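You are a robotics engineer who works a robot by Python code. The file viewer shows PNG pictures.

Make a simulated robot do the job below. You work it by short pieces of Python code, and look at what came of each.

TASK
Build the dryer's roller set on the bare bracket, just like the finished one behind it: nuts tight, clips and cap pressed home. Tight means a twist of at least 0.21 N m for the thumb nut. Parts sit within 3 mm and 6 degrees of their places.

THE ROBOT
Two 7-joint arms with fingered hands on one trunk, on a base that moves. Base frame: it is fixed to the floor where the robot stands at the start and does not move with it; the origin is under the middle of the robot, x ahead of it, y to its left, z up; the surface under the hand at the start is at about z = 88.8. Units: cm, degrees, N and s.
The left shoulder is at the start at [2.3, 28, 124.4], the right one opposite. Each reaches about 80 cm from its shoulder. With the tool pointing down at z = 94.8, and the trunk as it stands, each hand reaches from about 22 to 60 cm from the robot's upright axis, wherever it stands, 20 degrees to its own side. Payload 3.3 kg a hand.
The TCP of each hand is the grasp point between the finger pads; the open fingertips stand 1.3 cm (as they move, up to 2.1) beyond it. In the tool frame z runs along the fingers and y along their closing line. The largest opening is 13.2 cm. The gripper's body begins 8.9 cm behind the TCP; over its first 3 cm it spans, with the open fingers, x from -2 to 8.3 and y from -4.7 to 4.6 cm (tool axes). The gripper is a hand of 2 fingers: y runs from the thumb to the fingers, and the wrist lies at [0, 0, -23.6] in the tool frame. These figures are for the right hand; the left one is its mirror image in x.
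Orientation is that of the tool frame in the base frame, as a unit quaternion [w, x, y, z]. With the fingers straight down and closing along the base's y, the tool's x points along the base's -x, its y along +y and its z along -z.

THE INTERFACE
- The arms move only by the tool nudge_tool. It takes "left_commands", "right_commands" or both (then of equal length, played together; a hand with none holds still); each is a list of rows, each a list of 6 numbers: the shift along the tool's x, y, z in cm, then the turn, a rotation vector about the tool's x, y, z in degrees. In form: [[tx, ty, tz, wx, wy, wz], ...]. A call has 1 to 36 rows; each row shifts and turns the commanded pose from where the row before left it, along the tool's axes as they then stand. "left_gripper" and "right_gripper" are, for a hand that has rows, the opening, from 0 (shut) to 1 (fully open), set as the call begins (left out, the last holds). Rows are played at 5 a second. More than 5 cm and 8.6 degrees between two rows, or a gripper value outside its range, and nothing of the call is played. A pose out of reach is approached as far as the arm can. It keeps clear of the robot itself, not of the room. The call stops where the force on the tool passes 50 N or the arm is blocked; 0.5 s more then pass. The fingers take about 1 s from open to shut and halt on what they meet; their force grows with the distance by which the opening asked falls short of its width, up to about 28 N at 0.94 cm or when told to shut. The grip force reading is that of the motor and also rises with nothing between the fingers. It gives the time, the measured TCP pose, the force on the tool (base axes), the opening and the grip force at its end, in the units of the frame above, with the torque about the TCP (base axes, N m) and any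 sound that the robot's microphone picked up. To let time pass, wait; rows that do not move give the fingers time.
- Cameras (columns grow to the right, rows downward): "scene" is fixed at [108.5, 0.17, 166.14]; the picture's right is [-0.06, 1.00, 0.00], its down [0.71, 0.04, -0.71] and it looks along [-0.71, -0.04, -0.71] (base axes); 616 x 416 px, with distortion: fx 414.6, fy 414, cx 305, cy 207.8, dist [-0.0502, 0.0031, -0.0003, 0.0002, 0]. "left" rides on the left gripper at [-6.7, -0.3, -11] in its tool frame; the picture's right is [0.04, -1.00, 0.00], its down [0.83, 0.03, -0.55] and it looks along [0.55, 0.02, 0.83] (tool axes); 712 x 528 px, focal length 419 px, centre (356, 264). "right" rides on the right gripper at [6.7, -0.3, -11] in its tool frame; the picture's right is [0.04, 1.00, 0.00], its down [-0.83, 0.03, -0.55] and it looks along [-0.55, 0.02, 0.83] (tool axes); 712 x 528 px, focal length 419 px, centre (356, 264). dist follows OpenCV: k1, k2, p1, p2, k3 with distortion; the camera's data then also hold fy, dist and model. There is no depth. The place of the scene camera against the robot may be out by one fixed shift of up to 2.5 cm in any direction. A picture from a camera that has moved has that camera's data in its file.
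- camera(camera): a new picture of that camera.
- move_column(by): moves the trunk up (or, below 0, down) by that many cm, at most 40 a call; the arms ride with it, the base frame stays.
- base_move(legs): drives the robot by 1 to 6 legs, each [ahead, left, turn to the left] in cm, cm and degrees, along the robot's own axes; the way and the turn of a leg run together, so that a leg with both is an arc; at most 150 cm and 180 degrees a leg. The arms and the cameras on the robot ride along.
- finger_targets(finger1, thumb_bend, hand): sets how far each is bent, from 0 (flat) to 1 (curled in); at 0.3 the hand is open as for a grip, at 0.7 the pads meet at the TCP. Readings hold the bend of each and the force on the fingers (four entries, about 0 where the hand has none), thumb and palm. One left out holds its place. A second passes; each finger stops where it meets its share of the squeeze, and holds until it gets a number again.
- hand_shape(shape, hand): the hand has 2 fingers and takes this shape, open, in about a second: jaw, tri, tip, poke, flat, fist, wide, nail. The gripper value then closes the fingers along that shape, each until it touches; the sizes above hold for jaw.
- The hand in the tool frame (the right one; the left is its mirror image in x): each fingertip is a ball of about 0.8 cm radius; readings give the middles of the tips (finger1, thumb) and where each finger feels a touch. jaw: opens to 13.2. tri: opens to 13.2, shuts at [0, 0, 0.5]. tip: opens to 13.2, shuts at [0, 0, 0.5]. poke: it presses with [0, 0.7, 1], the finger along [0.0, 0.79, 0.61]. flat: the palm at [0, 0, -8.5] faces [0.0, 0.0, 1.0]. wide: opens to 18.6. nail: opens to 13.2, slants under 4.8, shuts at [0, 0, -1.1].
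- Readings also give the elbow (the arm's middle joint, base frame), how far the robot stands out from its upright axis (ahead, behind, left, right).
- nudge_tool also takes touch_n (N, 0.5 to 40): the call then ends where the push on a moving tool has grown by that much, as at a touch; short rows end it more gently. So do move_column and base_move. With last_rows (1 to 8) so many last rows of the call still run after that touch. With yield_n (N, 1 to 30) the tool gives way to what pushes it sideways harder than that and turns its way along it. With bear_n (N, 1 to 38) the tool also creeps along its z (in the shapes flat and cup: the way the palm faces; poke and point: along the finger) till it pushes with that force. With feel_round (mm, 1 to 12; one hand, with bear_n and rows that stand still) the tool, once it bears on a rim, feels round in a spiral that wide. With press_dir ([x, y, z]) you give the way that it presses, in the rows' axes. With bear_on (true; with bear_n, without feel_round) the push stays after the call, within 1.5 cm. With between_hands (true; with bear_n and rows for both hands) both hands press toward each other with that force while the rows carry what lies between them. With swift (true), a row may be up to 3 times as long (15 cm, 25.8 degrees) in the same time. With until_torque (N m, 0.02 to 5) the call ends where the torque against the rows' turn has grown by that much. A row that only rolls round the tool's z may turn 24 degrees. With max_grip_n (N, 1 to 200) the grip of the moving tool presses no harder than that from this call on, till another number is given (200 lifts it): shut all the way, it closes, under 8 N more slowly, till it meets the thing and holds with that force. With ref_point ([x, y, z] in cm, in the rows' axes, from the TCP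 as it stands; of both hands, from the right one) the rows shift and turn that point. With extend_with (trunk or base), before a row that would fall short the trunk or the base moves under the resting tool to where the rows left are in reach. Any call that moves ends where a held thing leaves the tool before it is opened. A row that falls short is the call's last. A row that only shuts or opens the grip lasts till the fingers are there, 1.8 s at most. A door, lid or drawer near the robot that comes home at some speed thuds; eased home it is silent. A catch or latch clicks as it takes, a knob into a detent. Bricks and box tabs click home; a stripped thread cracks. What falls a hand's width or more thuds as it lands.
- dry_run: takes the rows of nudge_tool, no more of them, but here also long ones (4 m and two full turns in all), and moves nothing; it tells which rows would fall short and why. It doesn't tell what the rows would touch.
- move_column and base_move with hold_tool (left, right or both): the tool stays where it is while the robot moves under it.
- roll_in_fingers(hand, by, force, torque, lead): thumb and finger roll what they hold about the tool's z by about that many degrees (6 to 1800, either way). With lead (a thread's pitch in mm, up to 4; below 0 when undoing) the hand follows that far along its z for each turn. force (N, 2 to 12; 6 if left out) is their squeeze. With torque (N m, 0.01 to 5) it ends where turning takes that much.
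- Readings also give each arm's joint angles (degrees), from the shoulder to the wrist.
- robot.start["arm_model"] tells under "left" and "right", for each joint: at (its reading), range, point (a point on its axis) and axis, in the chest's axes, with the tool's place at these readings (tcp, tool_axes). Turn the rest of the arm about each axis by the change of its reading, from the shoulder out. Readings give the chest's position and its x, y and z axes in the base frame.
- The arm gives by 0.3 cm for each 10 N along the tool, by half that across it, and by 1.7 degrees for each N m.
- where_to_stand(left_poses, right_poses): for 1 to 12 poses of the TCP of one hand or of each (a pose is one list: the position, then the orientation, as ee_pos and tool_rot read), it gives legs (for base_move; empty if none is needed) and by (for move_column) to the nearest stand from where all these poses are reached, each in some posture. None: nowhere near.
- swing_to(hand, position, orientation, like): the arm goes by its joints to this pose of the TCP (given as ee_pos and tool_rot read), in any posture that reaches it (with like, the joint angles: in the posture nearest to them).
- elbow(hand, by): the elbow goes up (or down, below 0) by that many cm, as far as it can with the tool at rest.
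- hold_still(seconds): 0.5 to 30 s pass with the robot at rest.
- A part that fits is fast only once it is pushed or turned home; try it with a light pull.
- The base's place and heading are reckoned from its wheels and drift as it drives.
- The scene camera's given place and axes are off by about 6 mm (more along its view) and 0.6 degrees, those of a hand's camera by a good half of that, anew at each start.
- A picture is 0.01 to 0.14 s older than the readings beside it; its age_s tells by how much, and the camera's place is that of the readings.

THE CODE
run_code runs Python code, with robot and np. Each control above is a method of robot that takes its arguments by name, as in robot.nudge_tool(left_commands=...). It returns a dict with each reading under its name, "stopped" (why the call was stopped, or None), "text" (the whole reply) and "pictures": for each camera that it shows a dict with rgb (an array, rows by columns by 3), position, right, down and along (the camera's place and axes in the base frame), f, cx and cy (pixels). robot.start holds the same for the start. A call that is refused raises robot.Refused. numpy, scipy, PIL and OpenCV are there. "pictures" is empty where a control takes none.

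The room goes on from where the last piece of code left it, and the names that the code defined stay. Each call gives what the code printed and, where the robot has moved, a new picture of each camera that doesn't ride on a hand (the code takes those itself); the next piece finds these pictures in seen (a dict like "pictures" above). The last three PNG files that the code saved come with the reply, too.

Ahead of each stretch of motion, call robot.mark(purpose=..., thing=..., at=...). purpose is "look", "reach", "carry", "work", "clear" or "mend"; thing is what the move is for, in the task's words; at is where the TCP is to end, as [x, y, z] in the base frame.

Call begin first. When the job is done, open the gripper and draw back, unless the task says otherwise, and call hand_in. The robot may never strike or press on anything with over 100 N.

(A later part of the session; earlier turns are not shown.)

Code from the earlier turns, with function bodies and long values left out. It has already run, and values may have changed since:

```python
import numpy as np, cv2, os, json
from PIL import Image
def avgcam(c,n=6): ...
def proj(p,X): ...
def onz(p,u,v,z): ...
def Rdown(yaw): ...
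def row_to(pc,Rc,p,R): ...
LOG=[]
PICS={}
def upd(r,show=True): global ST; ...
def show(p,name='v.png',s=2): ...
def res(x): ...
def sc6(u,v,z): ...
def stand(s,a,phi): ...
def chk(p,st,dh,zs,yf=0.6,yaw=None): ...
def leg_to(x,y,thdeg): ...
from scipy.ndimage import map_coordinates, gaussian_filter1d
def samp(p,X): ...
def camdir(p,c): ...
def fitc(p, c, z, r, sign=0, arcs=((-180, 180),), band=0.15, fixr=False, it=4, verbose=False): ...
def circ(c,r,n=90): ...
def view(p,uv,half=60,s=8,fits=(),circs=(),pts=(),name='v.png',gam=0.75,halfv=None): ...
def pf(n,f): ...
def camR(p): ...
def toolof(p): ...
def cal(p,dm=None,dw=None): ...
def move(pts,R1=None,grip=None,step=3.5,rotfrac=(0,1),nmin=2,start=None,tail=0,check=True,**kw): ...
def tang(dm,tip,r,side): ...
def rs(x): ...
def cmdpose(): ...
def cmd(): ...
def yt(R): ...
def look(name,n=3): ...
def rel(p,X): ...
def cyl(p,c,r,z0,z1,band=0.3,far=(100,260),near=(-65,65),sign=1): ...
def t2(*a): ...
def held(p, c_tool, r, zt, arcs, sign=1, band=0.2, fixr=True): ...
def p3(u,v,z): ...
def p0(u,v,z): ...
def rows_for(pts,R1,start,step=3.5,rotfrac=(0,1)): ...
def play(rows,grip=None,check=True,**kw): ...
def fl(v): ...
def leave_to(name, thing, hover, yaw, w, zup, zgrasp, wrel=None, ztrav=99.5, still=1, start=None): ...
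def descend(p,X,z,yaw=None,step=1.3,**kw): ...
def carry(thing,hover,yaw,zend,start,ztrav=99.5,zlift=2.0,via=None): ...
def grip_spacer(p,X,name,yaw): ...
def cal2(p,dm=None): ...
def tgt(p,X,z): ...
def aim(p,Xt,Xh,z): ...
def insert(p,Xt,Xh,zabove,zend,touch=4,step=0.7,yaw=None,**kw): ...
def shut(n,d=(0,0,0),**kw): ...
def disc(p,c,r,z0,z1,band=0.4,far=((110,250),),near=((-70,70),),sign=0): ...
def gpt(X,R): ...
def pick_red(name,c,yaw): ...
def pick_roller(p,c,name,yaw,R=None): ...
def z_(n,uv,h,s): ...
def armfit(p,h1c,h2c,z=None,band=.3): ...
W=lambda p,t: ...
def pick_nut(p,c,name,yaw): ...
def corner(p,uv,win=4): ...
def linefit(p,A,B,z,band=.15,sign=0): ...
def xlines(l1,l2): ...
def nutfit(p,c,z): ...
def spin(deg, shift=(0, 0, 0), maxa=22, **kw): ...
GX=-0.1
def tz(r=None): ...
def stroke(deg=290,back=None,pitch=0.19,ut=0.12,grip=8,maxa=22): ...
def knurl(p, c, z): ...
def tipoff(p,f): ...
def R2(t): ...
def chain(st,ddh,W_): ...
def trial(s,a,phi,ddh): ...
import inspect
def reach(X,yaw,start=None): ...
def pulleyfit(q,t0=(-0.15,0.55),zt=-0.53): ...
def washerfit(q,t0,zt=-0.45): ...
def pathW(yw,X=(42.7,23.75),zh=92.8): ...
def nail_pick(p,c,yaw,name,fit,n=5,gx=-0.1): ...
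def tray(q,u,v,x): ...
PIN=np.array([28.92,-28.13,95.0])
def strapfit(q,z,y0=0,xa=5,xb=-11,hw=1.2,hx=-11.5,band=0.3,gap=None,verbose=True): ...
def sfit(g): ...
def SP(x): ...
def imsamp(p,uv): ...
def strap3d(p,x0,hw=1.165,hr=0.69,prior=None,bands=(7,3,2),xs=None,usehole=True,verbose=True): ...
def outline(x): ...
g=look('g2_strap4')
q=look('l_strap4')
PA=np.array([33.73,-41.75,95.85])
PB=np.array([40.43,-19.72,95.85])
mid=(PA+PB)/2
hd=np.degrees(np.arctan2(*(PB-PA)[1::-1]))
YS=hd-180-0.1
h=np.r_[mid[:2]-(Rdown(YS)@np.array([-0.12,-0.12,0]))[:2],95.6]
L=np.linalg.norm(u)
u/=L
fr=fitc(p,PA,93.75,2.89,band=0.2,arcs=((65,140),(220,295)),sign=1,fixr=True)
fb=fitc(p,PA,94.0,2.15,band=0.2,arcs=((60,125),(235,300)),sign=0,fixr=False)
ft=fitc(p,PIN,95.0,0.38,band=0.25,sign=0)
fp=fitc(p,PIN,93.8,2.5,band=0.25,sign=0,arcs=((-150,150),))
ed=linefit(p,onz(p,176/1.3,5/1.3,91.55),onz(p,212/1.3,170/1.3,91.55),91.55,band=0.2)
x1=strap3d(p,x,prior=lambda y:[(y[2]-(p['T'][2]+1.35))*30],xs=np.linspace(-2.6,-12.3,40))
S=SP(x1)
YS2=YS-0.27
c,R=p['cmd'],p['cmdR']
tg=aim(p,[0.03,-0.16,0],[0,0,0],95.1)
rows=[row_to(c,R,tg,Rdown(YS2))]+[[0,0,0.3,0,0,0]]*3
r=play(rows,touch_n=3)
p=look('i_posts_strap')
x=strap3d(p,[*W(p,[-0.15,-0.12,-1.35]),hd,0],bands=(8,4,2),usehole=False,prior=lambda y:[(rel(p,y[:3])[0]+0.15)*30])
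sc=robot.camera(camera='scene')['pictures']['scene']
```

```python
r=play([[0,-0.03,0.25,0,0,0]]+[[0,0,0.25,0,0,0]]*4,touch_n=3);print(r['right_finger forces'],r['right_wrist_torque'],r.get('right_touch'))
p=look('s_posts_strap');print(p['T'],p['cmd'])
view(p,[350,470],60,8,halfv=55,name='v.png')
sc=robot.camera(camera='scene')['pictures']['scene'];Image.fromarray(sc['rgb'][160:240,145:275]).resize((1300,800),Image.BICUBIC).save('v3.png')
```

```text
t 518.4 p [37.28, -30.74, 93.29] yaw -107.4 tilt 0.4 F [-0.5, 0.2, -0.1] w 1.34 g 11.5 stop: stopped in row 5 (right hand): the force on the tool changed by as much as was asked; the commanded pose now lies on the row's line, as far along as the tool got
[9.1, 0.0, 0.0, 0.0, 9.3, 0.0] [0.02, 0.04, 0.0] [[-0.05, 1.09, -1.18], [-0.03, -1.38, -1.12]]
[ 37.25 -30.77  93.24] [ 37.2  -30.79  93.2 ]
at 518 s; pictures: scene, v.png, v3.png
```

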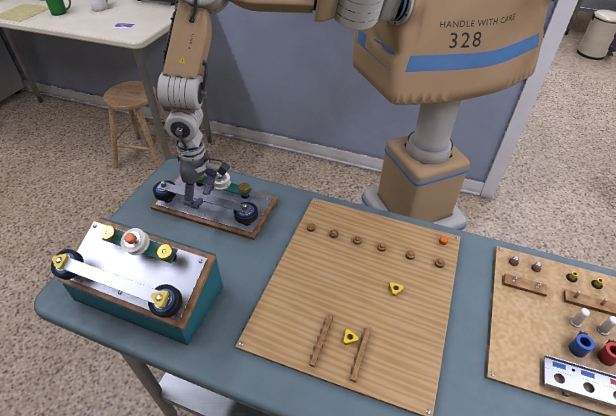

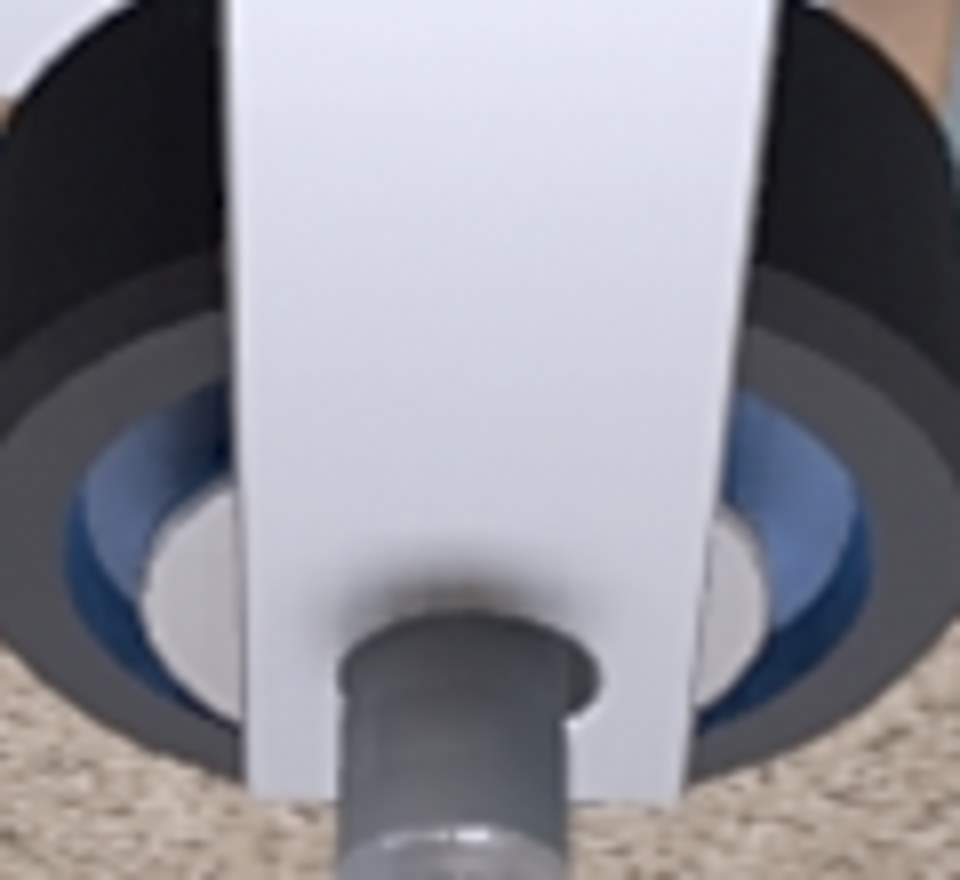

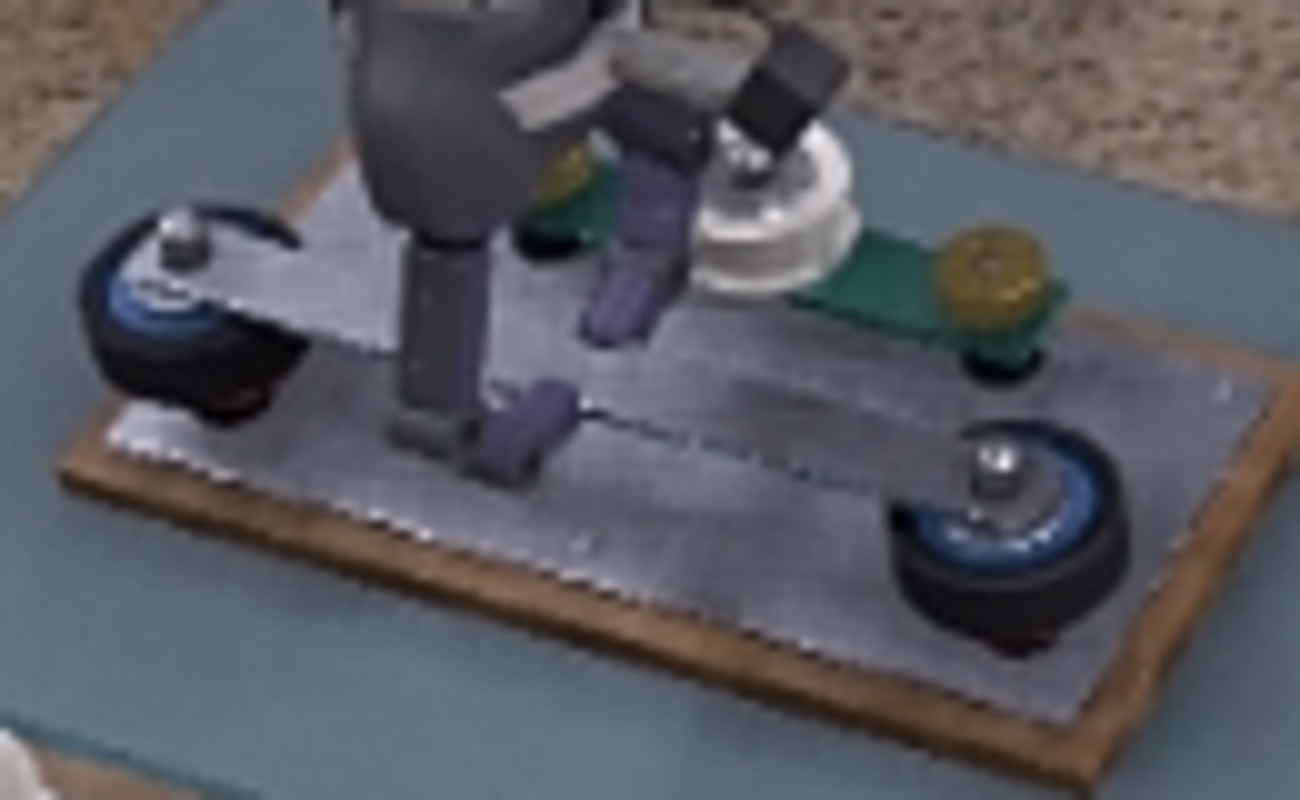

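```python
sc=avgcam('scene',8) if False else None
ims=[robot.camera(camera='scene')['pictures']['scene'] for i in range(8)]
sc=dict(ims[0]);sc['rgb']=np.mean([i['rgb'] for i in ims],0).astype(np.uint8)
Image.fromarray(sc['rgb'][215:330,40:200]).resize((1280,920),Image.LANCZOS).save('v.png')
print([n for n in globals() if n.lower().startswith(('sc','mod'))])
for n,pp in PICS.items():
    try:
        uv=proj(pp,[[66,-47,105],[73,-26,105]]);X=np.array([[66,-47,105],[73,-26,105]])-pp['position']
        ok=[(0<u<712 and 0<v<528 and xx@pp['along']>0) for (u,v),xx in zip(uv,X)]
        if any(ok): print(n,ok,np.round(uv))
    except Exception as e: print(n,e)
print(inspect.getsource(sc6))
```

```text
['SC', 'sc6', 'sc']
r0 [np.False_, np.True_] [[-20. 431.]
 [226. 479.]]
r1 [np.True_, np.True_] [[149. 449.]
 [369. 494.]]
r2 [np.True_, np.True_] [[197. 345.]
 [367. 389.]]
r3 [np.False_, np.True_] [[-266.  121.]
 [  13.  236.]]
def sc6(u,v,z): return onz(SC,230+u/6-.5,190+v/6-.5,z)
at 518 s; pictures: v.png
```

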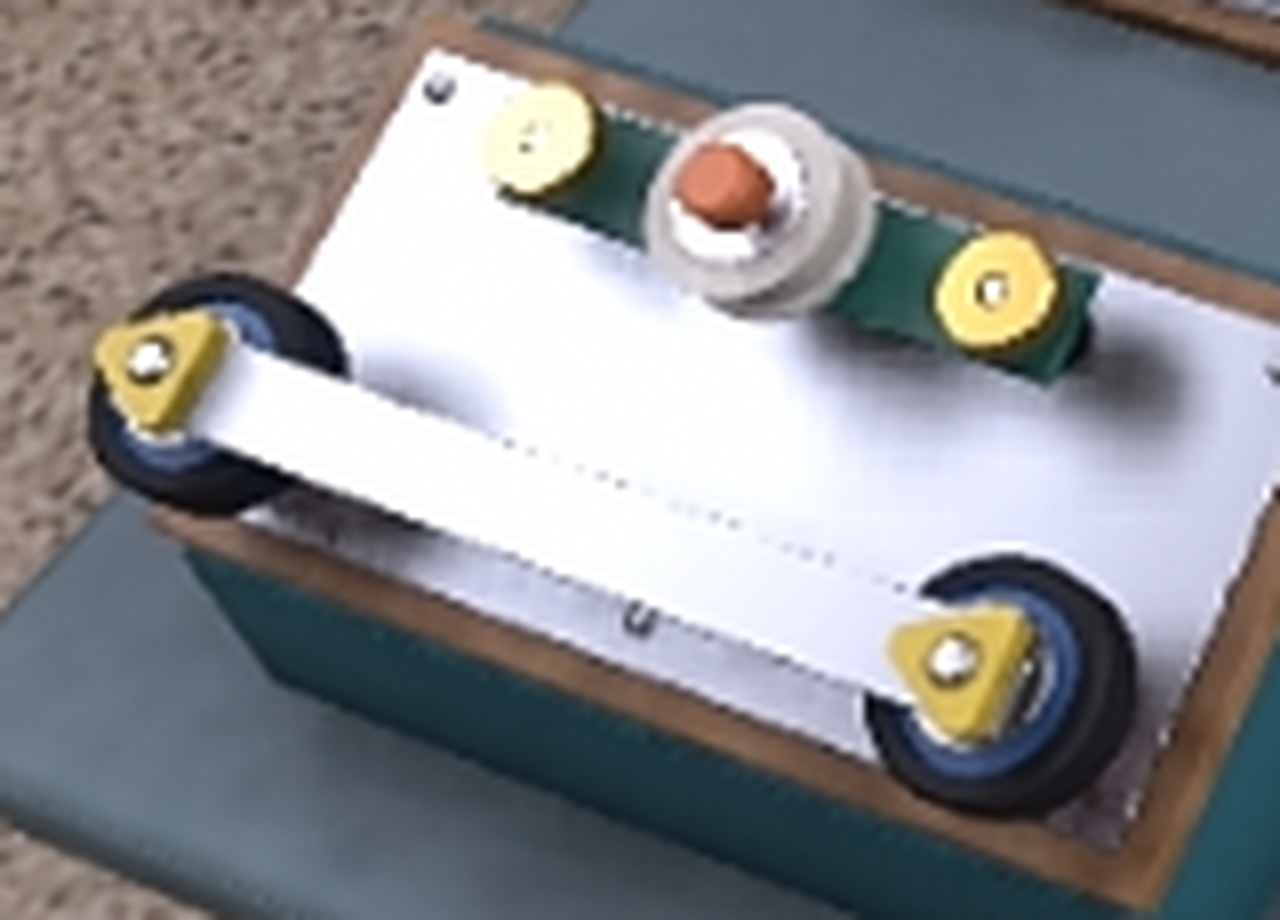

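```python
def topdown(pp,c,z,half=3,res=0.02,heading=90,gam=0.8):
    # plan view: the picture's right is the base direction 'heading', up is 90 degrees to its left
    n=int(2*half/res);a=(np.arange(n)-n/2+.5)*res;e1=np.array([np.cos(np.radians(heading)),np.sin(np.radians(heading))]);e2=np.array([-e1[1],e1[0]])
    X=np.array(c[:2])+a[None,:,None]*e1-a[:,None,None]*e2;X=np.concatenate([X,np.full((n,n,1),z)],2)
    uv=proj(pp,X.reshape(-1,3)).reshape(n,n,2).astype(np.float32)
    im=cv2.remap(pp['rgb'],uv[...,0],uv[...,1],cv2.INTER_CUBIC);return (255*(im/255.)**gam).astype(np.uint8)
S8=lambda u,v,z:onz(sc,40+(u+.5)/8-.5,215+(v+.5)/8-.5,z)
for z in (102,103,104,105,106):
    A_,B_=S8(150,358,z),S8(952,658,z);print(z,A_,B_,np.linalg.norm(A_-B_),np.degrees(np.arctan2(*(B_-A_)[1::-1])))
zs=np.linspace(95,112,171);zm=zs[np.argmin([abs(np.linalg.norm(S8(150,358,z)-S8(952,658,z))-23.04) for z in zs])];print(zm)
A_,B_=S8(150,358,zm),S8(952,658,zm);hm=np.degrees(np.arctan2(*(B_-A_)[1::-1]))
ims=[topdown(sc,A_,zm,3.5,0.02,hm),topdown(sc,B_,zm,3.5,0.02,hm)]
for n in ('r1','r2'):
    pp=PICS[n];print(n,proj(pp,[A_,B_]))
Image.fromarray(np.hstack(ims)).resize((1400,700),Image.BICUBIC).save('v.png')
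pp=PICS['r2'];uv=proj(pp,[A_,B_]);Image.fromarray(np.hstack([view(pp,u,40,8,name=None) for u in uv])).save('v2.png')
a=cal2(PICS['h_w3']);b=cal2(PICS['h_bush2'])
Image.fromarray(np.hstack([topdown(a,[57.4,15.4],89.7,3,0.01,0),topdown(b,[69.4,5.4],89.7,3,0.01,0)])).save('v3.png')
```

```text
102 [ 61.76 -51.49 102.  ] [ 68.86 -28.77 102.  ] 23.805423636545296 72.64573680147535
103 [ 62.49 -50.68 103.  ] [ 69.48 -28.32 103.  ] 23.434275778164487 72.64573680147532
104 [ 63.22 -49.88 104.  ] [ 70.1  -27.86 104.  ] 23.063127919783668 72.6457368014753
105 [ 63.95 -49.07 105.  ] [ 70.71 -27.41 105.  ] 22.691980061402855 72.64573680147534
106 [ 64.67 -48.27 106.  ] [ 71.33 -26.96 106.  ] 22.320832203022043 72.64573680147531
104.1
r1 [[115.4  421.68]
 [352.15 469.84]]
r2 [[172.22 322.75]
 [354.49 368.33]]
at 518 s; pictures: v.png, v2.png, v3.png
```

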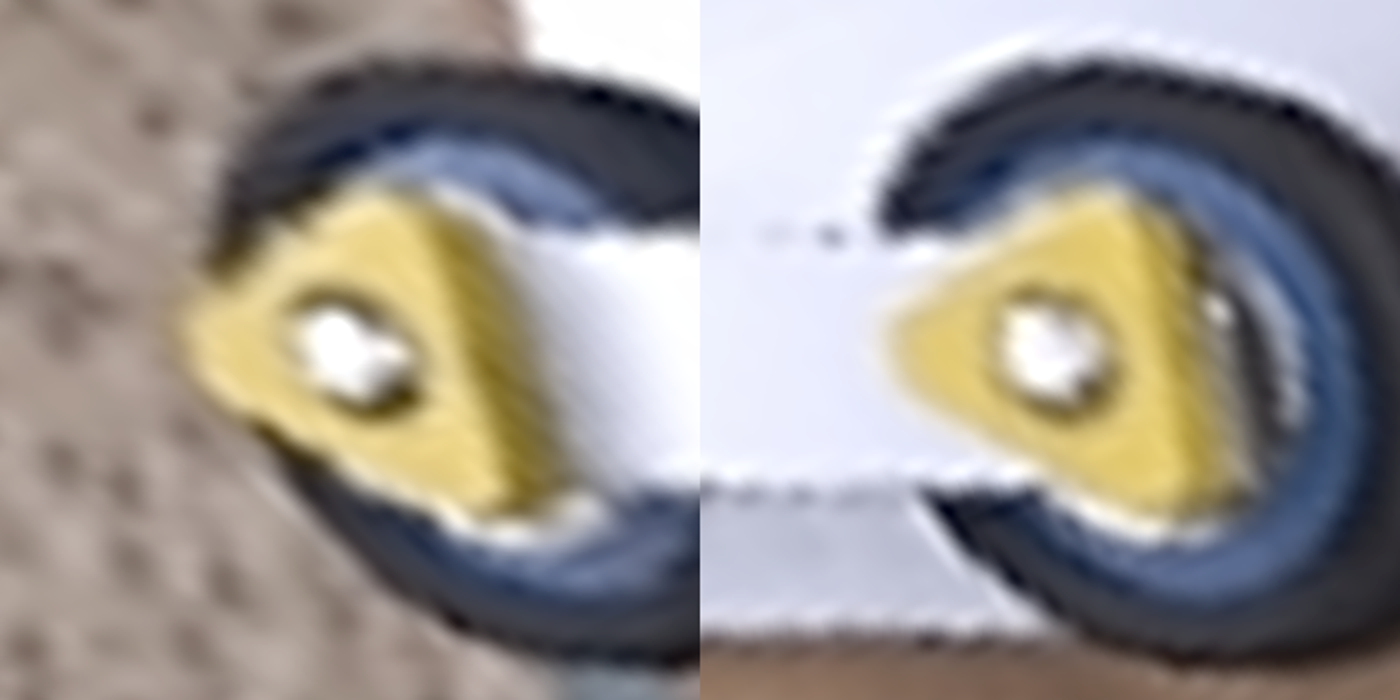

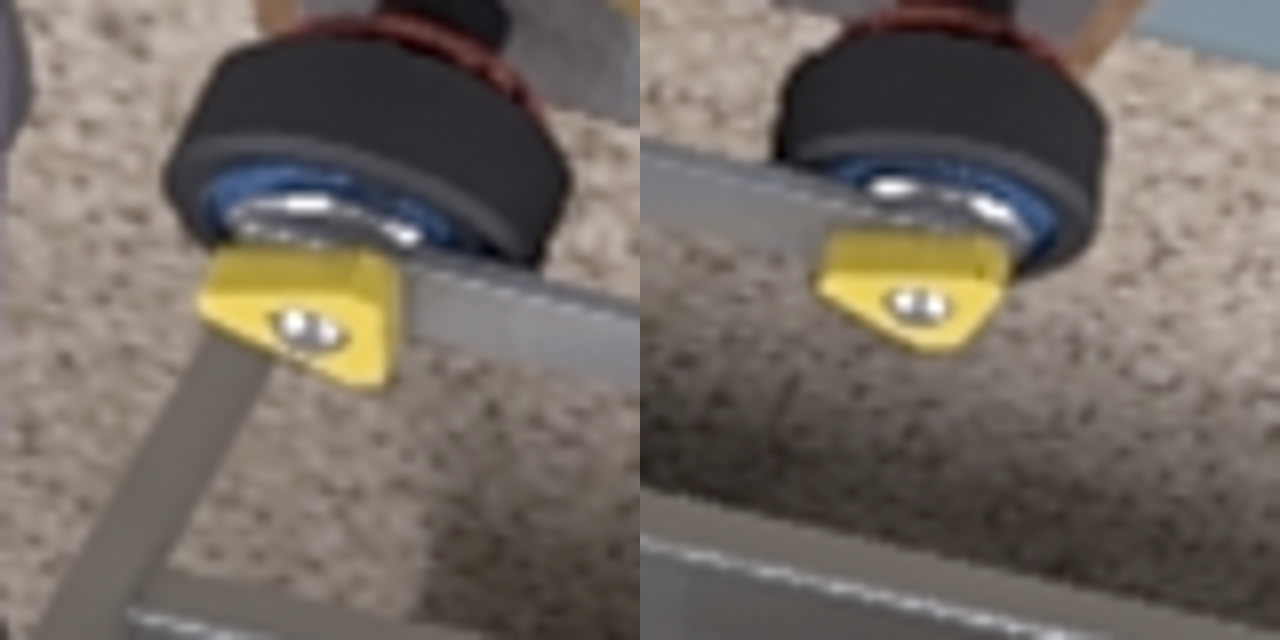

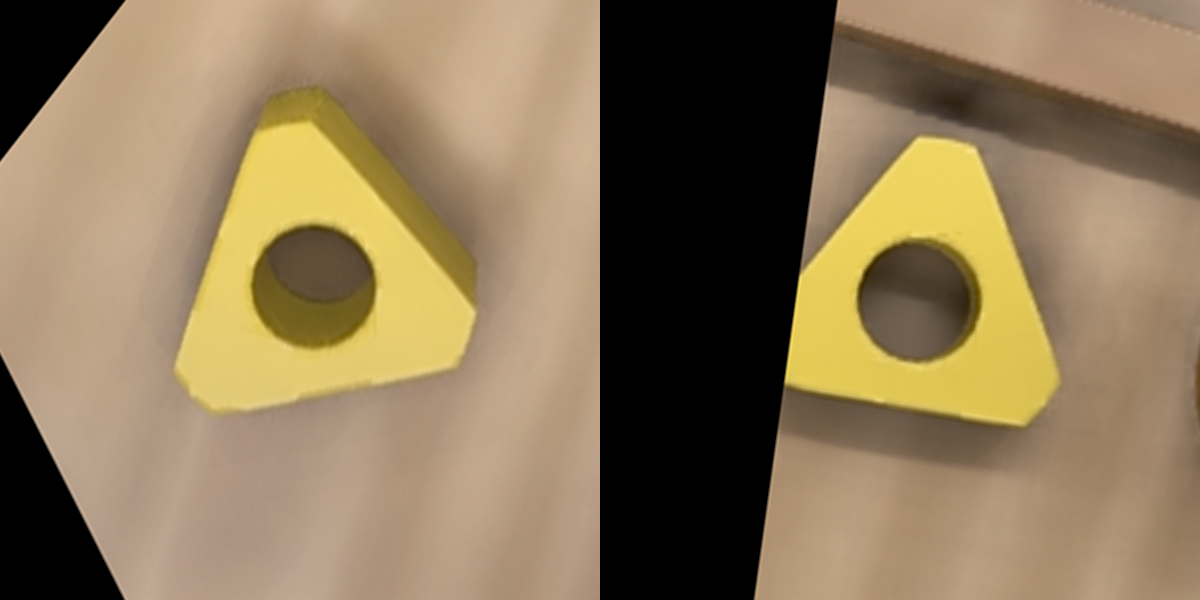

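```python
c,R=p['cmd'],p['cmdR']
robot.mark(purpose='clear',thing='steel strap',at=fl([c[0],c[1],98.3]))
play([[0]*6]*3+rows_for([[c[0],c[1],98.3]],R,(c,R),step=2.0),grip=3.8/13.2)
o=look('o_strap');show(o,'v2.png',1.3)
Y1=-51;C1=np.array([57.55,15.55,89.7])
h=np.r_[(C1-Rdown(Y1)@np.array([GX,0.3,0]))[:2],93.6]
robot.mark(purpose='reach',thing='yellow clip',at=fl([h[0],h[1],90.1]))
r=upd(robot.hand_shape(shape='tip',hand='right'));print(r['right_fingertips'],r['right_shape'])
c=np.array([c[0],c[1],98.3]);u=(h-c)[:2];L=np.linalg.norm(u);u/=L
r=play(rows_for([np.r_[c[:2]+u*5,99.5],np.r_[c[:2]+u*20,99.5],np.r_[h[:2]-u*7,96],h],Rdown(Y1),(c,R),step=4,rotfrac=(0.05,0.95)),grip=3.8/13.2)
p=look('h_clip1');show(p,'v.png',1.5);print(p['T'],p['cmd'],r['right_fingertips'])
```

```text
t 521.2 p [37.24, -30.68, 98.35] yaw -107.4 tilt 0.4 F [0.4, 0.5, 0.0] w 3.78 g 0.1 stop: None
t 522.1 p [37.25, -30.68, 98.31] yaw -107.4 tilt 0.3 F [0.2, 0.0, 0.5] w 12.8 g 0.1 stop: None
[[-0.05, 7.31, 0.61], [0.09, -7.22, 0.6]] tip
t 526.5 p [57.14, 15.36, 93.55] yaw -50.9 tilt 0.3 F [-0.1, -0.1, 0.2] w 3.78 g 0.2 stop: None
[57.12 15.43 93.51] [57.23 15.47 93.59] [[-0.04, 2.59, 0.49], [0.01, -2.85, 0.45]]
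at 526 s; pictures: scene, v2.png, v.png
```

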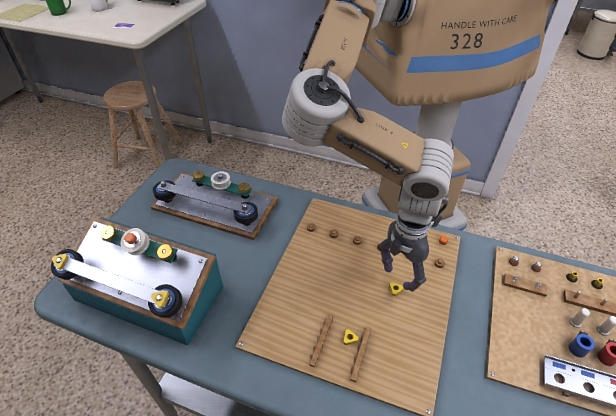

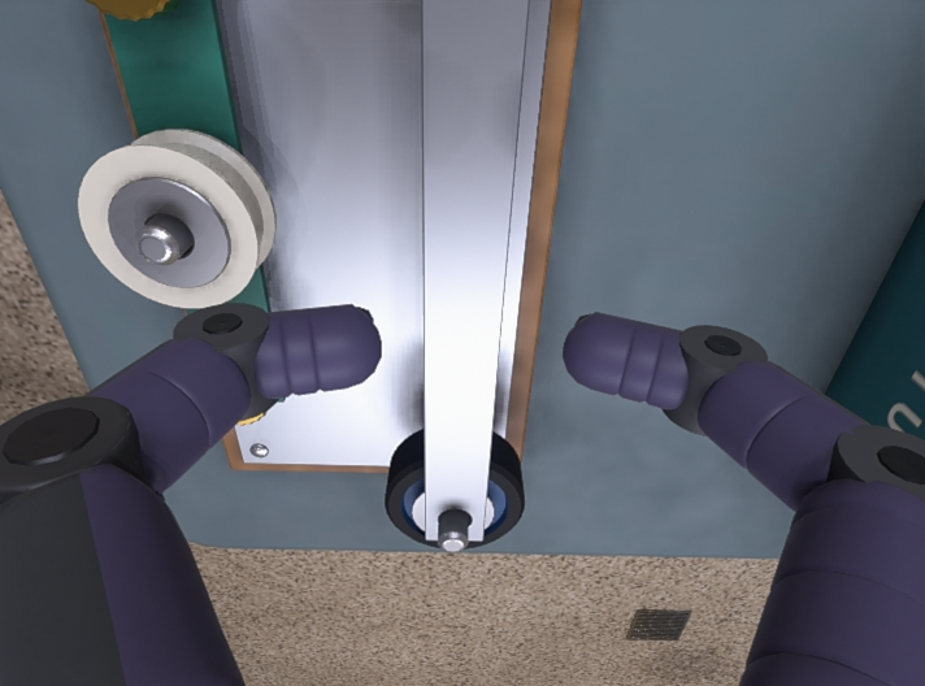

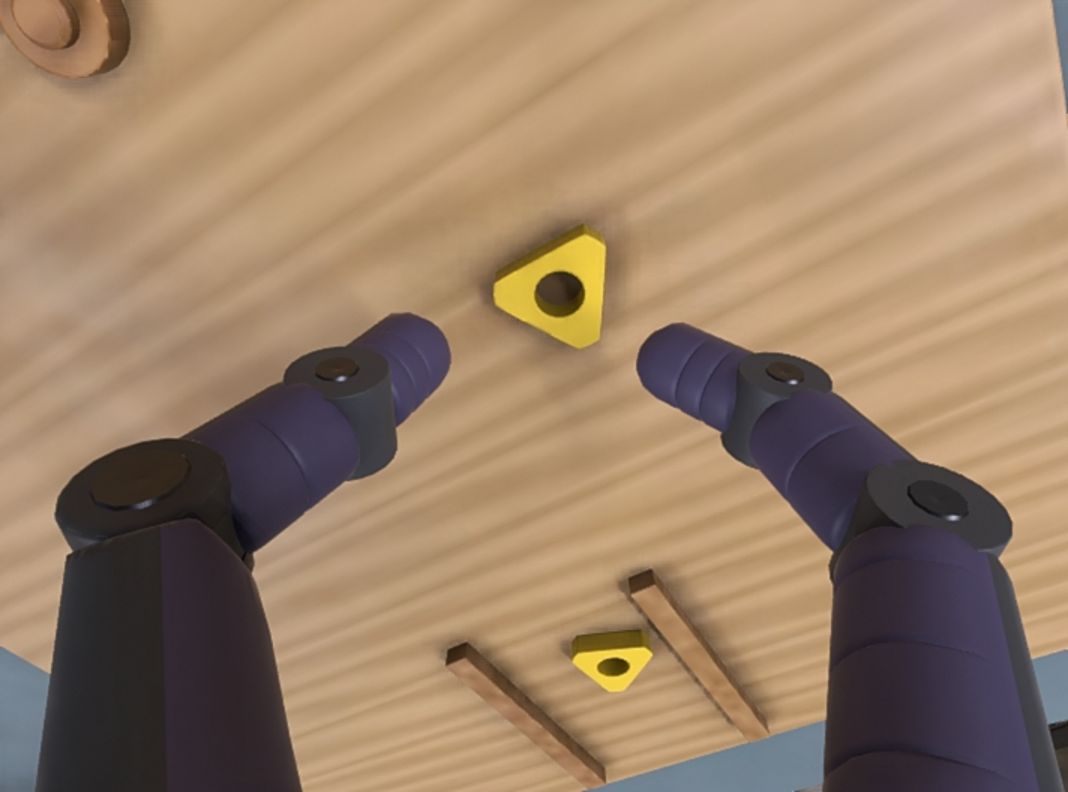

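```python
def clippts(c,phi,z,ri=1.03,rc=1.65):
    # corners of the cut triangle; phi: direction of one corner
    out=[];s=(2*ri-rc)/np.sqrt(3)
    for k in range(3):
        a=np.radians(phi+120*k);e=np.array([np.cos(a),np.sin(a)]);n=np.array([-e[1],e[0]])
        out+=[np.r_[c[:2]+e*rc-n*s,z],np.r_[c[:2]+e*rc+n*s,z]]
    return out
def clipfit(q,c,phi,z,band=0.25,sides=(0,1,2),verbose=True):
    fh=fitc(q,c,z,0.62,band=band,sign=1);P=clippts(fh['c'],phi,z);angs=[];ds=[]
    for k in sides:
        A,B=P[2*k+1],P[(2*k+2)%6];A,B=A+(B-A)*0.1,B-(B-A)*0.1
        l=linefit(q,A,B,z,band=0.12);a=np.degrees(np.arctan2(l[1][1],l[1][0]))-150-120*k
        angs.append((a-phi+180)%360-180+phi);ds.append(abs(np.cross(np.r_[l[1],0],np.r_[fh['c'][:2]-l[0],0])[2]))
    if verbose: print('hole',fh['c'],'rel',rel(q,fh['c']),'r %.3f inl %.2f'%(fh['r'],fh['inl']),'phi',np.round(angs,1),'ri',np.round(ds,2))
    return fh,float(np.median(angs))
fh,phi=clipfit(p,C1,219,89.7)
# height: lower rim of the hole seen through it, and two views
for zb in (88.75,):
    fb=fitc(p,fh['c'],zb,0.62,band=0.15,arcs=((130,230),),fixr=True,sign=0);print('bottom',rel(p,fb['c']),fb['inl'])
a=cal2(PICS['h_w3'])
for z in (89.5,89.6,89.7,89.8):
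    print(z,fitc(p,C1,z,0.62,band=0.25,sign=1)['c'],fitc(a,C1,z,0.62,band=0.25,sign=1)['c'])
view(p,fh['uv'],50,10,fits=[fh,fb],pts=clippts(fh['c'],phi,89.7)+clippts(fh['c'],phi,88.75))
```

```text
hole [57.49 15.57 89.7 ] rel [-0.14  0.38  3.81] r 0.620 inl 1.00 phi [221.2 221.  221. ] ri [1.07 1.07 1.07]
bottom [-0.25  0.38  4.76] 0.96
89.5 [57.56 15.5  89.5 ] [57.51 15.41 89.5 ]
89.6 [57.53 15.54 89.6 ] [57.52 15.47 89.6 ]
89.7 [57.49 15.57 89.7 ] [57.54 15.53 89.7 ]
89.8 [57.46 15.6  89.8 ] [57.55 15.59 89.8 ]
at 526 s; pictures: v.png
```

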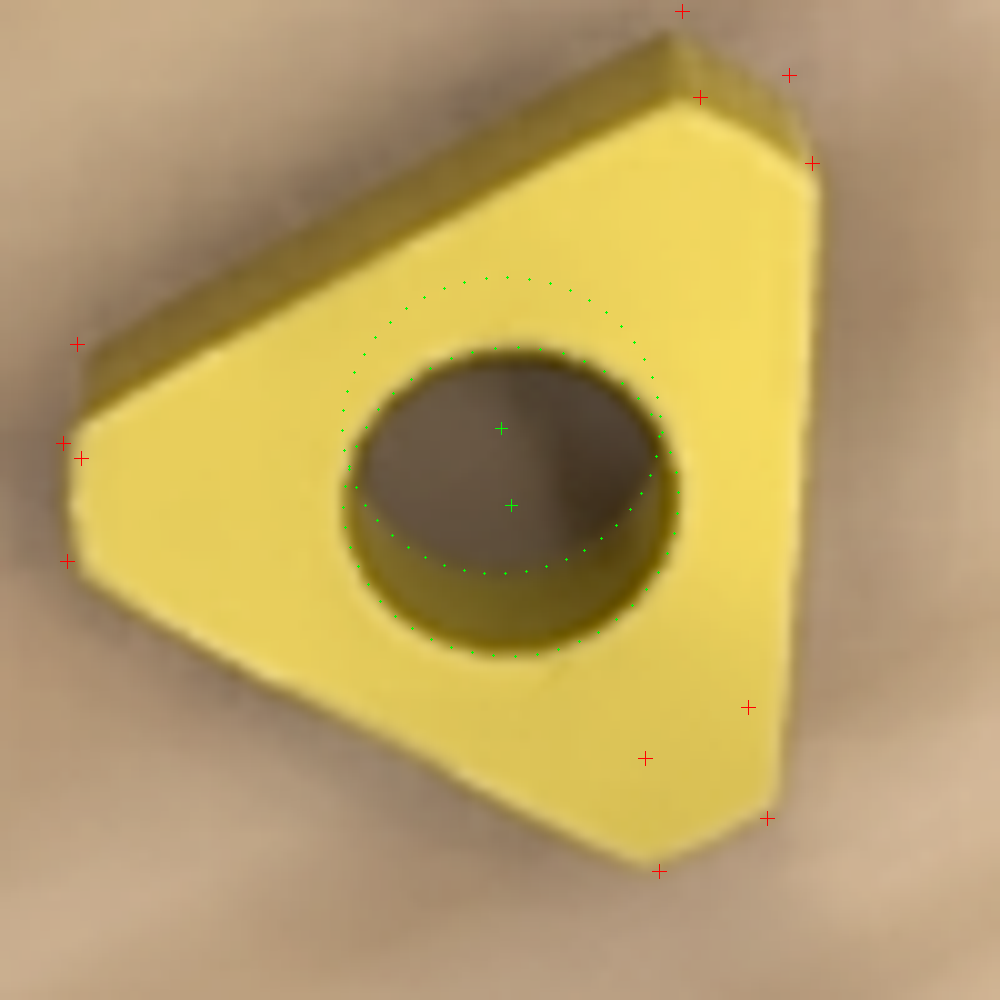

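```python
def prof(q,A,B,z,t=np.arange(-0.4,1.6,0.01)):
    A=np.array(A[:2]);B=np.array(B[:2]);d=(B-A)/np.linalg.norm(B-A);n=np.array([d[1],-d[0]]);S=A+np.linspace(.2,.8,15)[:,None]*(B-A)
    X=np.concatenate([S[:,None,:]+n*t[None,:,None],np.full((15,len(t),1),z)],2);I=samp(q,X).mean(0);return t,I,(A+B)/2,n
import matplotlib
def cliph(q,c,phi):
    for k in range(3):
        P=clippts(c,phi,89.5,1.08,1.66);t,I,m,n=prof(q,P[2*k+1],P[(2*k+2)%6],89.5)
        cam=np.array(q['position']);slope=((cam[:2]-m)@n)/(cam[2]-89.5)
        if slope<0.2: continue
        g=np.linalg.norm(gaussian_filter1d(I,2,axis=0,order=1),axis=1);gb=gaussian_filter1d(I[:,2]/I[:,0],2,order=1)
        i1=np.argmax(np.where(t<0.15,g,0));i2=np.argmax(np.where(t>t[i1]+0.1,gb,0))
        d=t[i2]-t[i1];H=cam[2]-89.5
        print(' side',k,'slope %.2f top %.2f bottom %.2f -> h %.2f'%(slope,t[i1],t[i2],d/(slope-t[i2]/H)))
for n,c0,ph in [('h_clip1',C1,221),('h_w3',C1,221),('c_w3',C1,221),('h_clip1',[69.55,5.4],200),('h_w3',[69.55,5.4],200),('h_strap',[69.55,5.4],200),('h_w2',C1,221)]:
    q=cal2(PICS[n]);uv=proj(q,[c0[0],c0[1],89.5])[0]
    if not(15<uv[0]<700 and 10<uv[1]<515): continue
    f=fitc(q,c0,89.5,0.62,band=0.4,sign=1);print(n,f['c'],round(f['r'],3));cliph(q,f['c'],ph)
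view(p,[408,440],40,12,name='v.png')
```

```text
Traceback (most recent call last):
  File "code158", line 4, in <module>
    import matplotlib
ModuleNotFoundError: No module named 'matplotlib'
at 526 s; pictures: none, as the robot has not moved
```

```python
def cliph(q,c,phi):
    for k in range(3):
        P=clippts(c,phi,89.5,1.08,1.66);t,I,m,n=prof(q,P[2*k+1],P[(2*k+2)%6],89.5)
        cam=np.array(q['position']);slope=((cam[:2]-m)@n)/(cam[2]-89.5)
        if slope<0.2: continue
        g=np.linalg.norm(gaussian_filter1d(I,2,axis=0,order=1),axis=1);gb=gaussian_filter1d(I[:,2]/I[:,0],2,order=1)
        i1=np.argmax(np.where(t<0.15,g,0));i2=np.argmax(np.where(t>t[i1]+0.1,gb,0))
        d=t[i2]-t[i1];H=cam[2]-89.5
        print(' side',k,'slope %.2f top %.2f bottom %.2f -> h %.2f'%(slope,t[i1],t[i2],d/(slope-t[i2]/H)))
for n,c0,ph in [('h_clip1',C1,221),('h_w3',C1,221),('c_w3',C1,221),('h_clip1',[69.55,5.4],200),('h_w3',[69.55,5.4],200),('h_strap',[69.55,5.4],200),('h_w2',C1,221)]:
    q=cal2(PICS[n]);uv=proj(q,[c0[0],c0[1],89.5])[0]
    if not(15<uv[0]<700 and 10<uv[1]<515): continue
    f=fitc(q,c0,89.5,0.62,band=0.4,sign=1);print(n,f['c'],round(f['r'],3));cliph(q,f['c'],ph)
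view(p,[408,440],40,12,name='v.png')
```

```text
h_clip1 [57.56 15.51 89.5 ] 0.628
 side 2 slope 0.34 top 0.01 bottom 0.24 -> h 0.72
h_w3 [57.51 15.41 89.5 ] 0.635
 side 1 slope 0.44 top 0.02 bottom 0.34 -> h 0.77
c_w3 [57.56 15.36 89.5 ] 0.642
 side 1 slope 0.64 top 0.03 bottom 0.48 -> h 0.76
h_clip1 [69.68  5.38 89.5 ] 0.612
 side 2 slope 1.46 top 0.03 bottom 1.10 -> h 0.77
h_w3 [69.71  5.21 89.5 ] 0.623
 side 2 slope 1.38 top 0.02 bottom 1.01 -> h 0.76
h_w2 [57.62 15.5  89.5 ] 0.614
 side 2 slope 1.56 top 0.02 bottom 1.15 -> h 0.77
at 526 s; pictures: v.png
```

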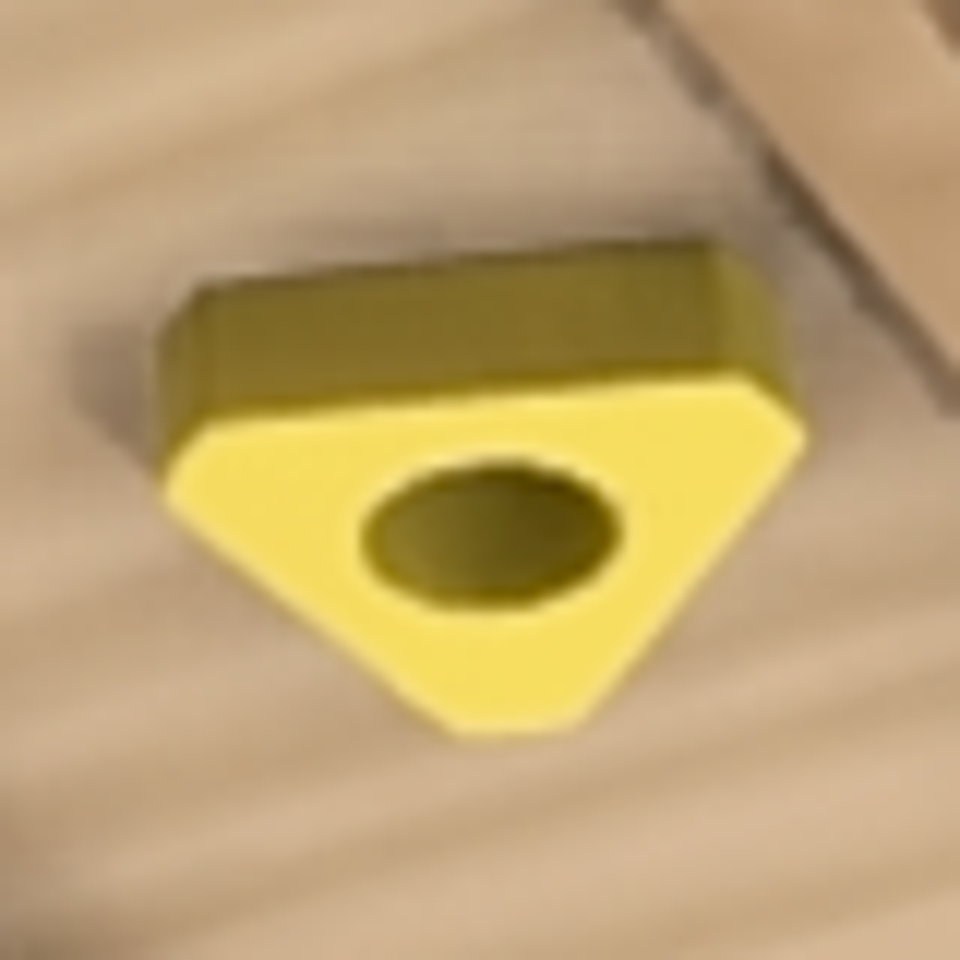

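```python
for l in LOG:
    z=l.get('right_ee_pos',[0,0,99])[2]
    if z<90.4 and l.get('right_shape')!='nail':
        print(l['time'],z,l['right_shape'],'w',l['right_width'],'Fz',l['right_force'][2],l['right_finger forces'][0],l['right_finger forces'][4],l.get('right_touch'),[t[2] for t in l['right_fingertips']])
```

```text
14.2 90.21 jaw w 3.7 Fz 0.5 0.1 0.0 None [0.54, 0.45]
18.1 90.2 jaw w 3.69 Fz 1.5 0.0 1.0 [None, [0.05, -3.02, 1.35]] [0.54, 0.45]
19.5 90.2 jaw w 1.75 Fz -0.2 10.8 10.5 [[0.01, 1.1, 0.49], [-0.01, -0.85, 0.36]] [0.54, 0.31]
34.2 90.19 jaw w 3.68 Fz 0.7 1.3 0.0 [[0.03, 2.61, 1.51], None] [0.51, 0.38]
35.8 90.14 jaw w 1.88 Fz -0.2 5.3 5.4 [[0.22, 1.03, 0.46], [0.14, -1.12, 0.32]] [0.57, 0.38]
52.7 90.28 jaw w 3.9 Fz 0.8 0.0 0.0 None [0.48, 0.44]
54.4 90.3 jaw w 2.01 Fz -0.2 9.3 9.4 [[-0.01, 1.08, 0.34], [-0.1, -1.03, 0.46]] [0.31, 0.44]
69.5 90.27 jaw w 3.69 Fz -1.0 0.0 0.1 None [0.6, 0.46]
71.3 90.26 jaw w 1.82 Fz 0.1 4.4 4.2 [[0.16, 1.0, 0.54], [0.2, -1.05, 0.43]] [0.46, 0.38]
89.0 90.27 jaw w 5.64 Fz 1.0 0.9 0.0 [[-0.11, 3.56, 1.46], None] [0.55, 0.56]
90.5 90.25 jaw w 3.91 Fz 0.1 7.0 7.4 [[-0.11, 2.2, 0.39], [0.15, -2.19, 0.37]] [0.57, 0.4]
108.5 90.29 jaw w 5.88 Fz 0.5 0.1 0.0 None [0.5, 0.51]
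109.8 90.3 jaw w 4.0 Fz 0.0 4.7 4.7 [[-0.09, 2.17, 0.45], [0.19, -2.13, 0.41]] [0.53, 0.36]
139.2 90.34 jaw w 7.1 Fz -0.2 0.0 0.1 None [0.56, 0.44]
140.6 90.35 jaw w 5.2 Fz 0.0 10.0 10.2 [[-0.02, 2.89, 0.5], [-0.08, -2.91, 0.46]] [0.47, 0.4]
155.6 90.16 jaw w 4.6 Fz 1.6 1.1 0.0 [[0.01, 2.94, 1.38], None] [0.47, 0.48]
156.9 90.24 jaw w 3.0 Fz 1.4 4.9 4.9 [[-0.01, 1.8, 0.72], [-0.15, -1.7, 0.46]] [0.48, 0.48]
190.1 90.28 tip w 4.36 Fz 0.1 0.2 0.1 None [0.53, 0.51]
190.8 90.29 tip w 2.98 Fz 1.3 0.2 1.4 [None, [-0.1, -2.51, 1.35]] [0.47, 0.49]
314.7 90.27 tip w 4.35 Fz -0.4 0.0 0.1 None [0.5, 0.53]
316.0 90.27 tip w 2.66 Fz 0.7 6.2 6.1 [[0.02, 1.64, 0.44], [0.04, -1.3, 0.38]] [0.52, 0.43]
385.2 90.31 tip w 3.83 Fz 0.1 4.7 4.8 [[0.09, 2.34, 0.52], [-0.15, -2.14, 0.59]] [0.49, 0.48]
419.5 90.35 tip w 7.09 Fz -1.4 0.1 0.1 None [0.53, 0.42]
420.9 90.32 tip w 5.2 Fz -0.5 10.7 10.9 [[0.05, 2.97, 0.51], [-0.15, -2.81, 0.49]] [0.47, 0.49]
434.0 90.39 tip w 6.55 Fz 2.8 2.6 0.0 [[-0.01, 4.12, 1.41], None] [0.48, 0.41]
435.7 90.19 tip w 4.54 Fz 1.7 7.0 4.7 [[-0.06, 3.12, 0.76], [0.1, -1.91, 0.37]] [0.48, 0.47]
at 526 s; pictures: none, as the robot has not moved
```

```python
ZC=89.53
fh,phi=clipfit(p,C1,221,ZC);C1=fh['c'];Y1=phi-270
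robot.mark(purpose='reach',thing='yellow clip',at=fl([C1[0]-0.25,C1[1]-0.1,88.5]))
r=upd(robot.hand_shape(shape='nail',hand='right'))
tg=np.r_[(C1-Rdown(Y1)@np.array([GX,0.3,0]))[:2],91.2]
rows=[row_to(p['cmd'],p['cmdR'],np.r_[tg[:2],93.2],Rdown(Y1))]+[[0,0,0.4,0,0,0]]*5
r=play(rows,grip=3.7/13.2);print(r['right_fingertips'])
assert r['right_width']<4.2
r=play([[0,0,0.7,0,0,0],[0,0,0.9,0,0,0],[0,0,0.5,0,0,0]])
g=look('g_clip1');fh,ph=clipfit(g,C1,phi,ZC);print(g['T'],g['cmd'],r['right_fingertips'])
view(g,[365,250],110,5,halfv=80,fits=[fh],name='v.png')
```

```text
hole [57.55 15.51 89.53] rel [-0.22  0.39  3.98] r 0.627 inl 1.00 phi [221.2 221.1 221.1] ri [1.08 1.08 1.09]
t 527.4 p [57.14, 15.34, 93.56] yaw -50.9 tilt 0.3 F [0.7, -0.5, -0.3] w 12.4 g 0.1 stop: None
t 529.1 p [57.17, 15.41, 91.15] yaw -48.9 tilt 0.4 F [-0.7, 0.4, 0.1] w 4.91 g 3.2 stop: None
[[-0.02, 2.82, -1.1], [0.0, -3.07, -0.95]]
Traceback (most recent call last):
  File "code161", line 8, in <module>
    assert r['right_width']<4.2
           ^^^^^^^^^^^^^^^^^^^^
AssertionError
at 529 s; pictures: scene
```

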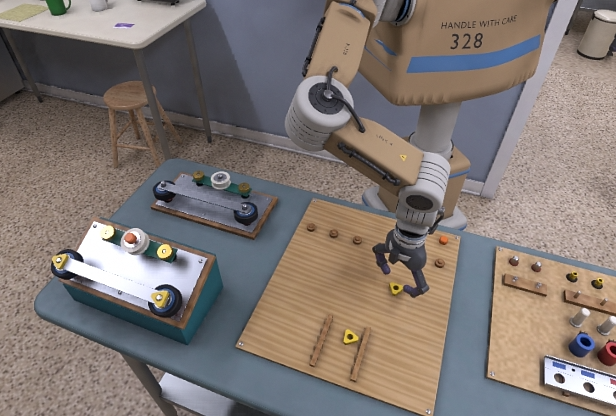

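```python
r=play([[0,0,0.7,0,0,0],[0,0,0.9,0,0,0],[0,0,0.5,0,0,0]])
g=look('g_clip1');fh,ph=clipfit(g,C1,phi,ZC);print(g['T'],g['cmd'],r['right_fingertips'])
view(g,[365,250],110,5,halfv=80,fits=[fh],name='v.png')
```

```text
t 530.7 p [57.25, 15.31, 88.96] yaw -48.9 tilt 0.4 F [-0.2, 0.3, 0.2] w 3.73 g 0.1 stop: None
hole [57.6  15.43 89.53] rel [-0.22  0.35 -0.42] r 0.637 inl 1.00 phi [221.2 221.2 221.3] ri [1.1 1.1 1.1]
[57.19 15.36 89.12] [57.3  15.39 89.14] [[0.0, 2.63, -1.15], [0.03, -2.73, -1.11]]
at 531 s; pictures: scene, v.png
```

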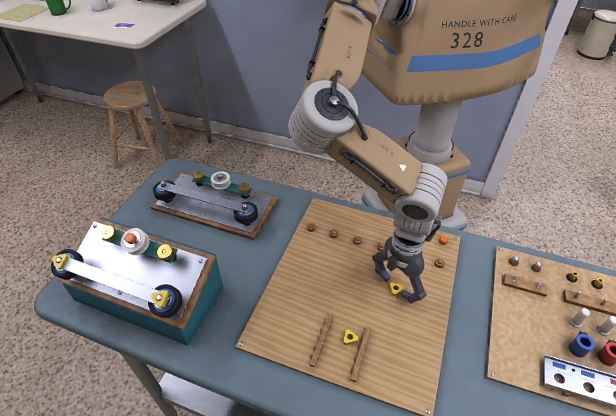

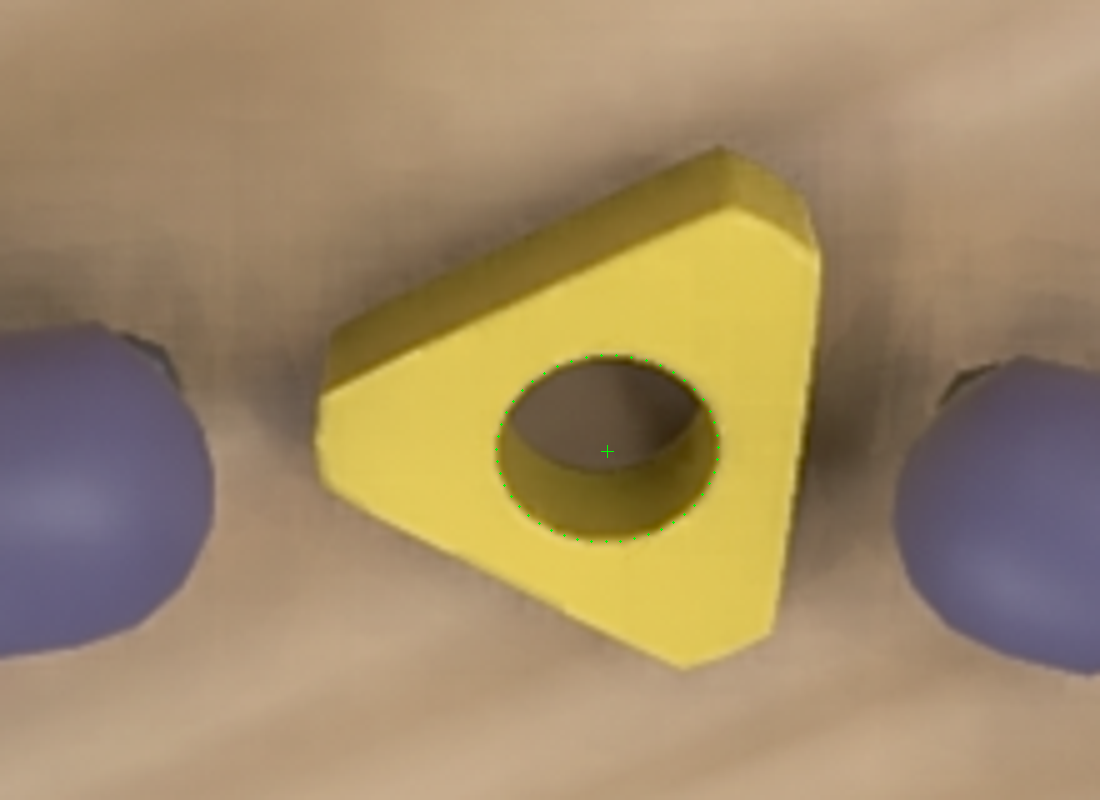

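```python
def nail_close(d,n,bear=4):
    r=upd(robot.nudge_tool(right_commands=[[float(d[0]),float(d[1]),0.4,0,0,0],[0,0,0.15,0,0,0],[0]*6,[0]*6],bear_n=bear));print(r['right_mean force'],r['right_finger forces'],r.get('right_touch'))
    if r['right_finger forces'][0]+r['right_finger forces'][4]<2.0:
        r=upd(robot.nudge_tool(right_commands=[[0,0,0.06,0,0,0],[0]*6,[0]*6],bear_n=bear));print(r['right_mean force'],r['right_finger forces'],r.get('right_touch'))
    r=upd(robot.nudge_tool(right_commands=[[0]*6]*7,right_gripper=0,max_grip_n=n,bear_n=bear));print(r['right_fingertips'],r['right_finger forces'],r.get('right_touch'))
nail_close([-0.11,0.08],7)
q=look('c_clip1');fh,ph=clipfit(q,fh['c'],phi,ZC,band=0.35);print(q['T'],q['cmd'])
view(q,[365,265],110,5,halfv=80,fits=[fh],name='v.png')
```

```text
t 531.7 p [57.46, 15.36, 88.48] yaw -48.9 tilt 0.3 F [0.8, -0.6, 5.6] w 3.79 g 0.0 stop: None
[0.6, -0.31, 4.79] [3.6, 0.1, 0.0, 0.0, 2.1, 0.0] [[-0.07, 2.23, -0.37], [-0.04, -2.69, -0.39]]
t 533.4 p [57.36, 15.33, 88.38] yaw -48.9 tilt 0.4 F [-0.5, -1.3, 4.0] w 2.48 g 7.3 stop: None
[[-0.04, 1.89, -1.2], [0.0, -2.15, -1.24]] [7.1, 0.1, 0.1, 0.0, 7.4, 0.1] [[0.01, 1.38, -0.96], [0.1, -1.68, -1.02]]
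hole [57.59 15.43 89.53] rel [-0.06  0.2  -1.19] r 0.632 inl 1.00 phi [219.4 219.3 219.6] ri [1.08 1.08 1.09]
[57.4  15.35 88.34] [57.33 15.35 88.27]
at 533 s; pictures: scene, v.png
```

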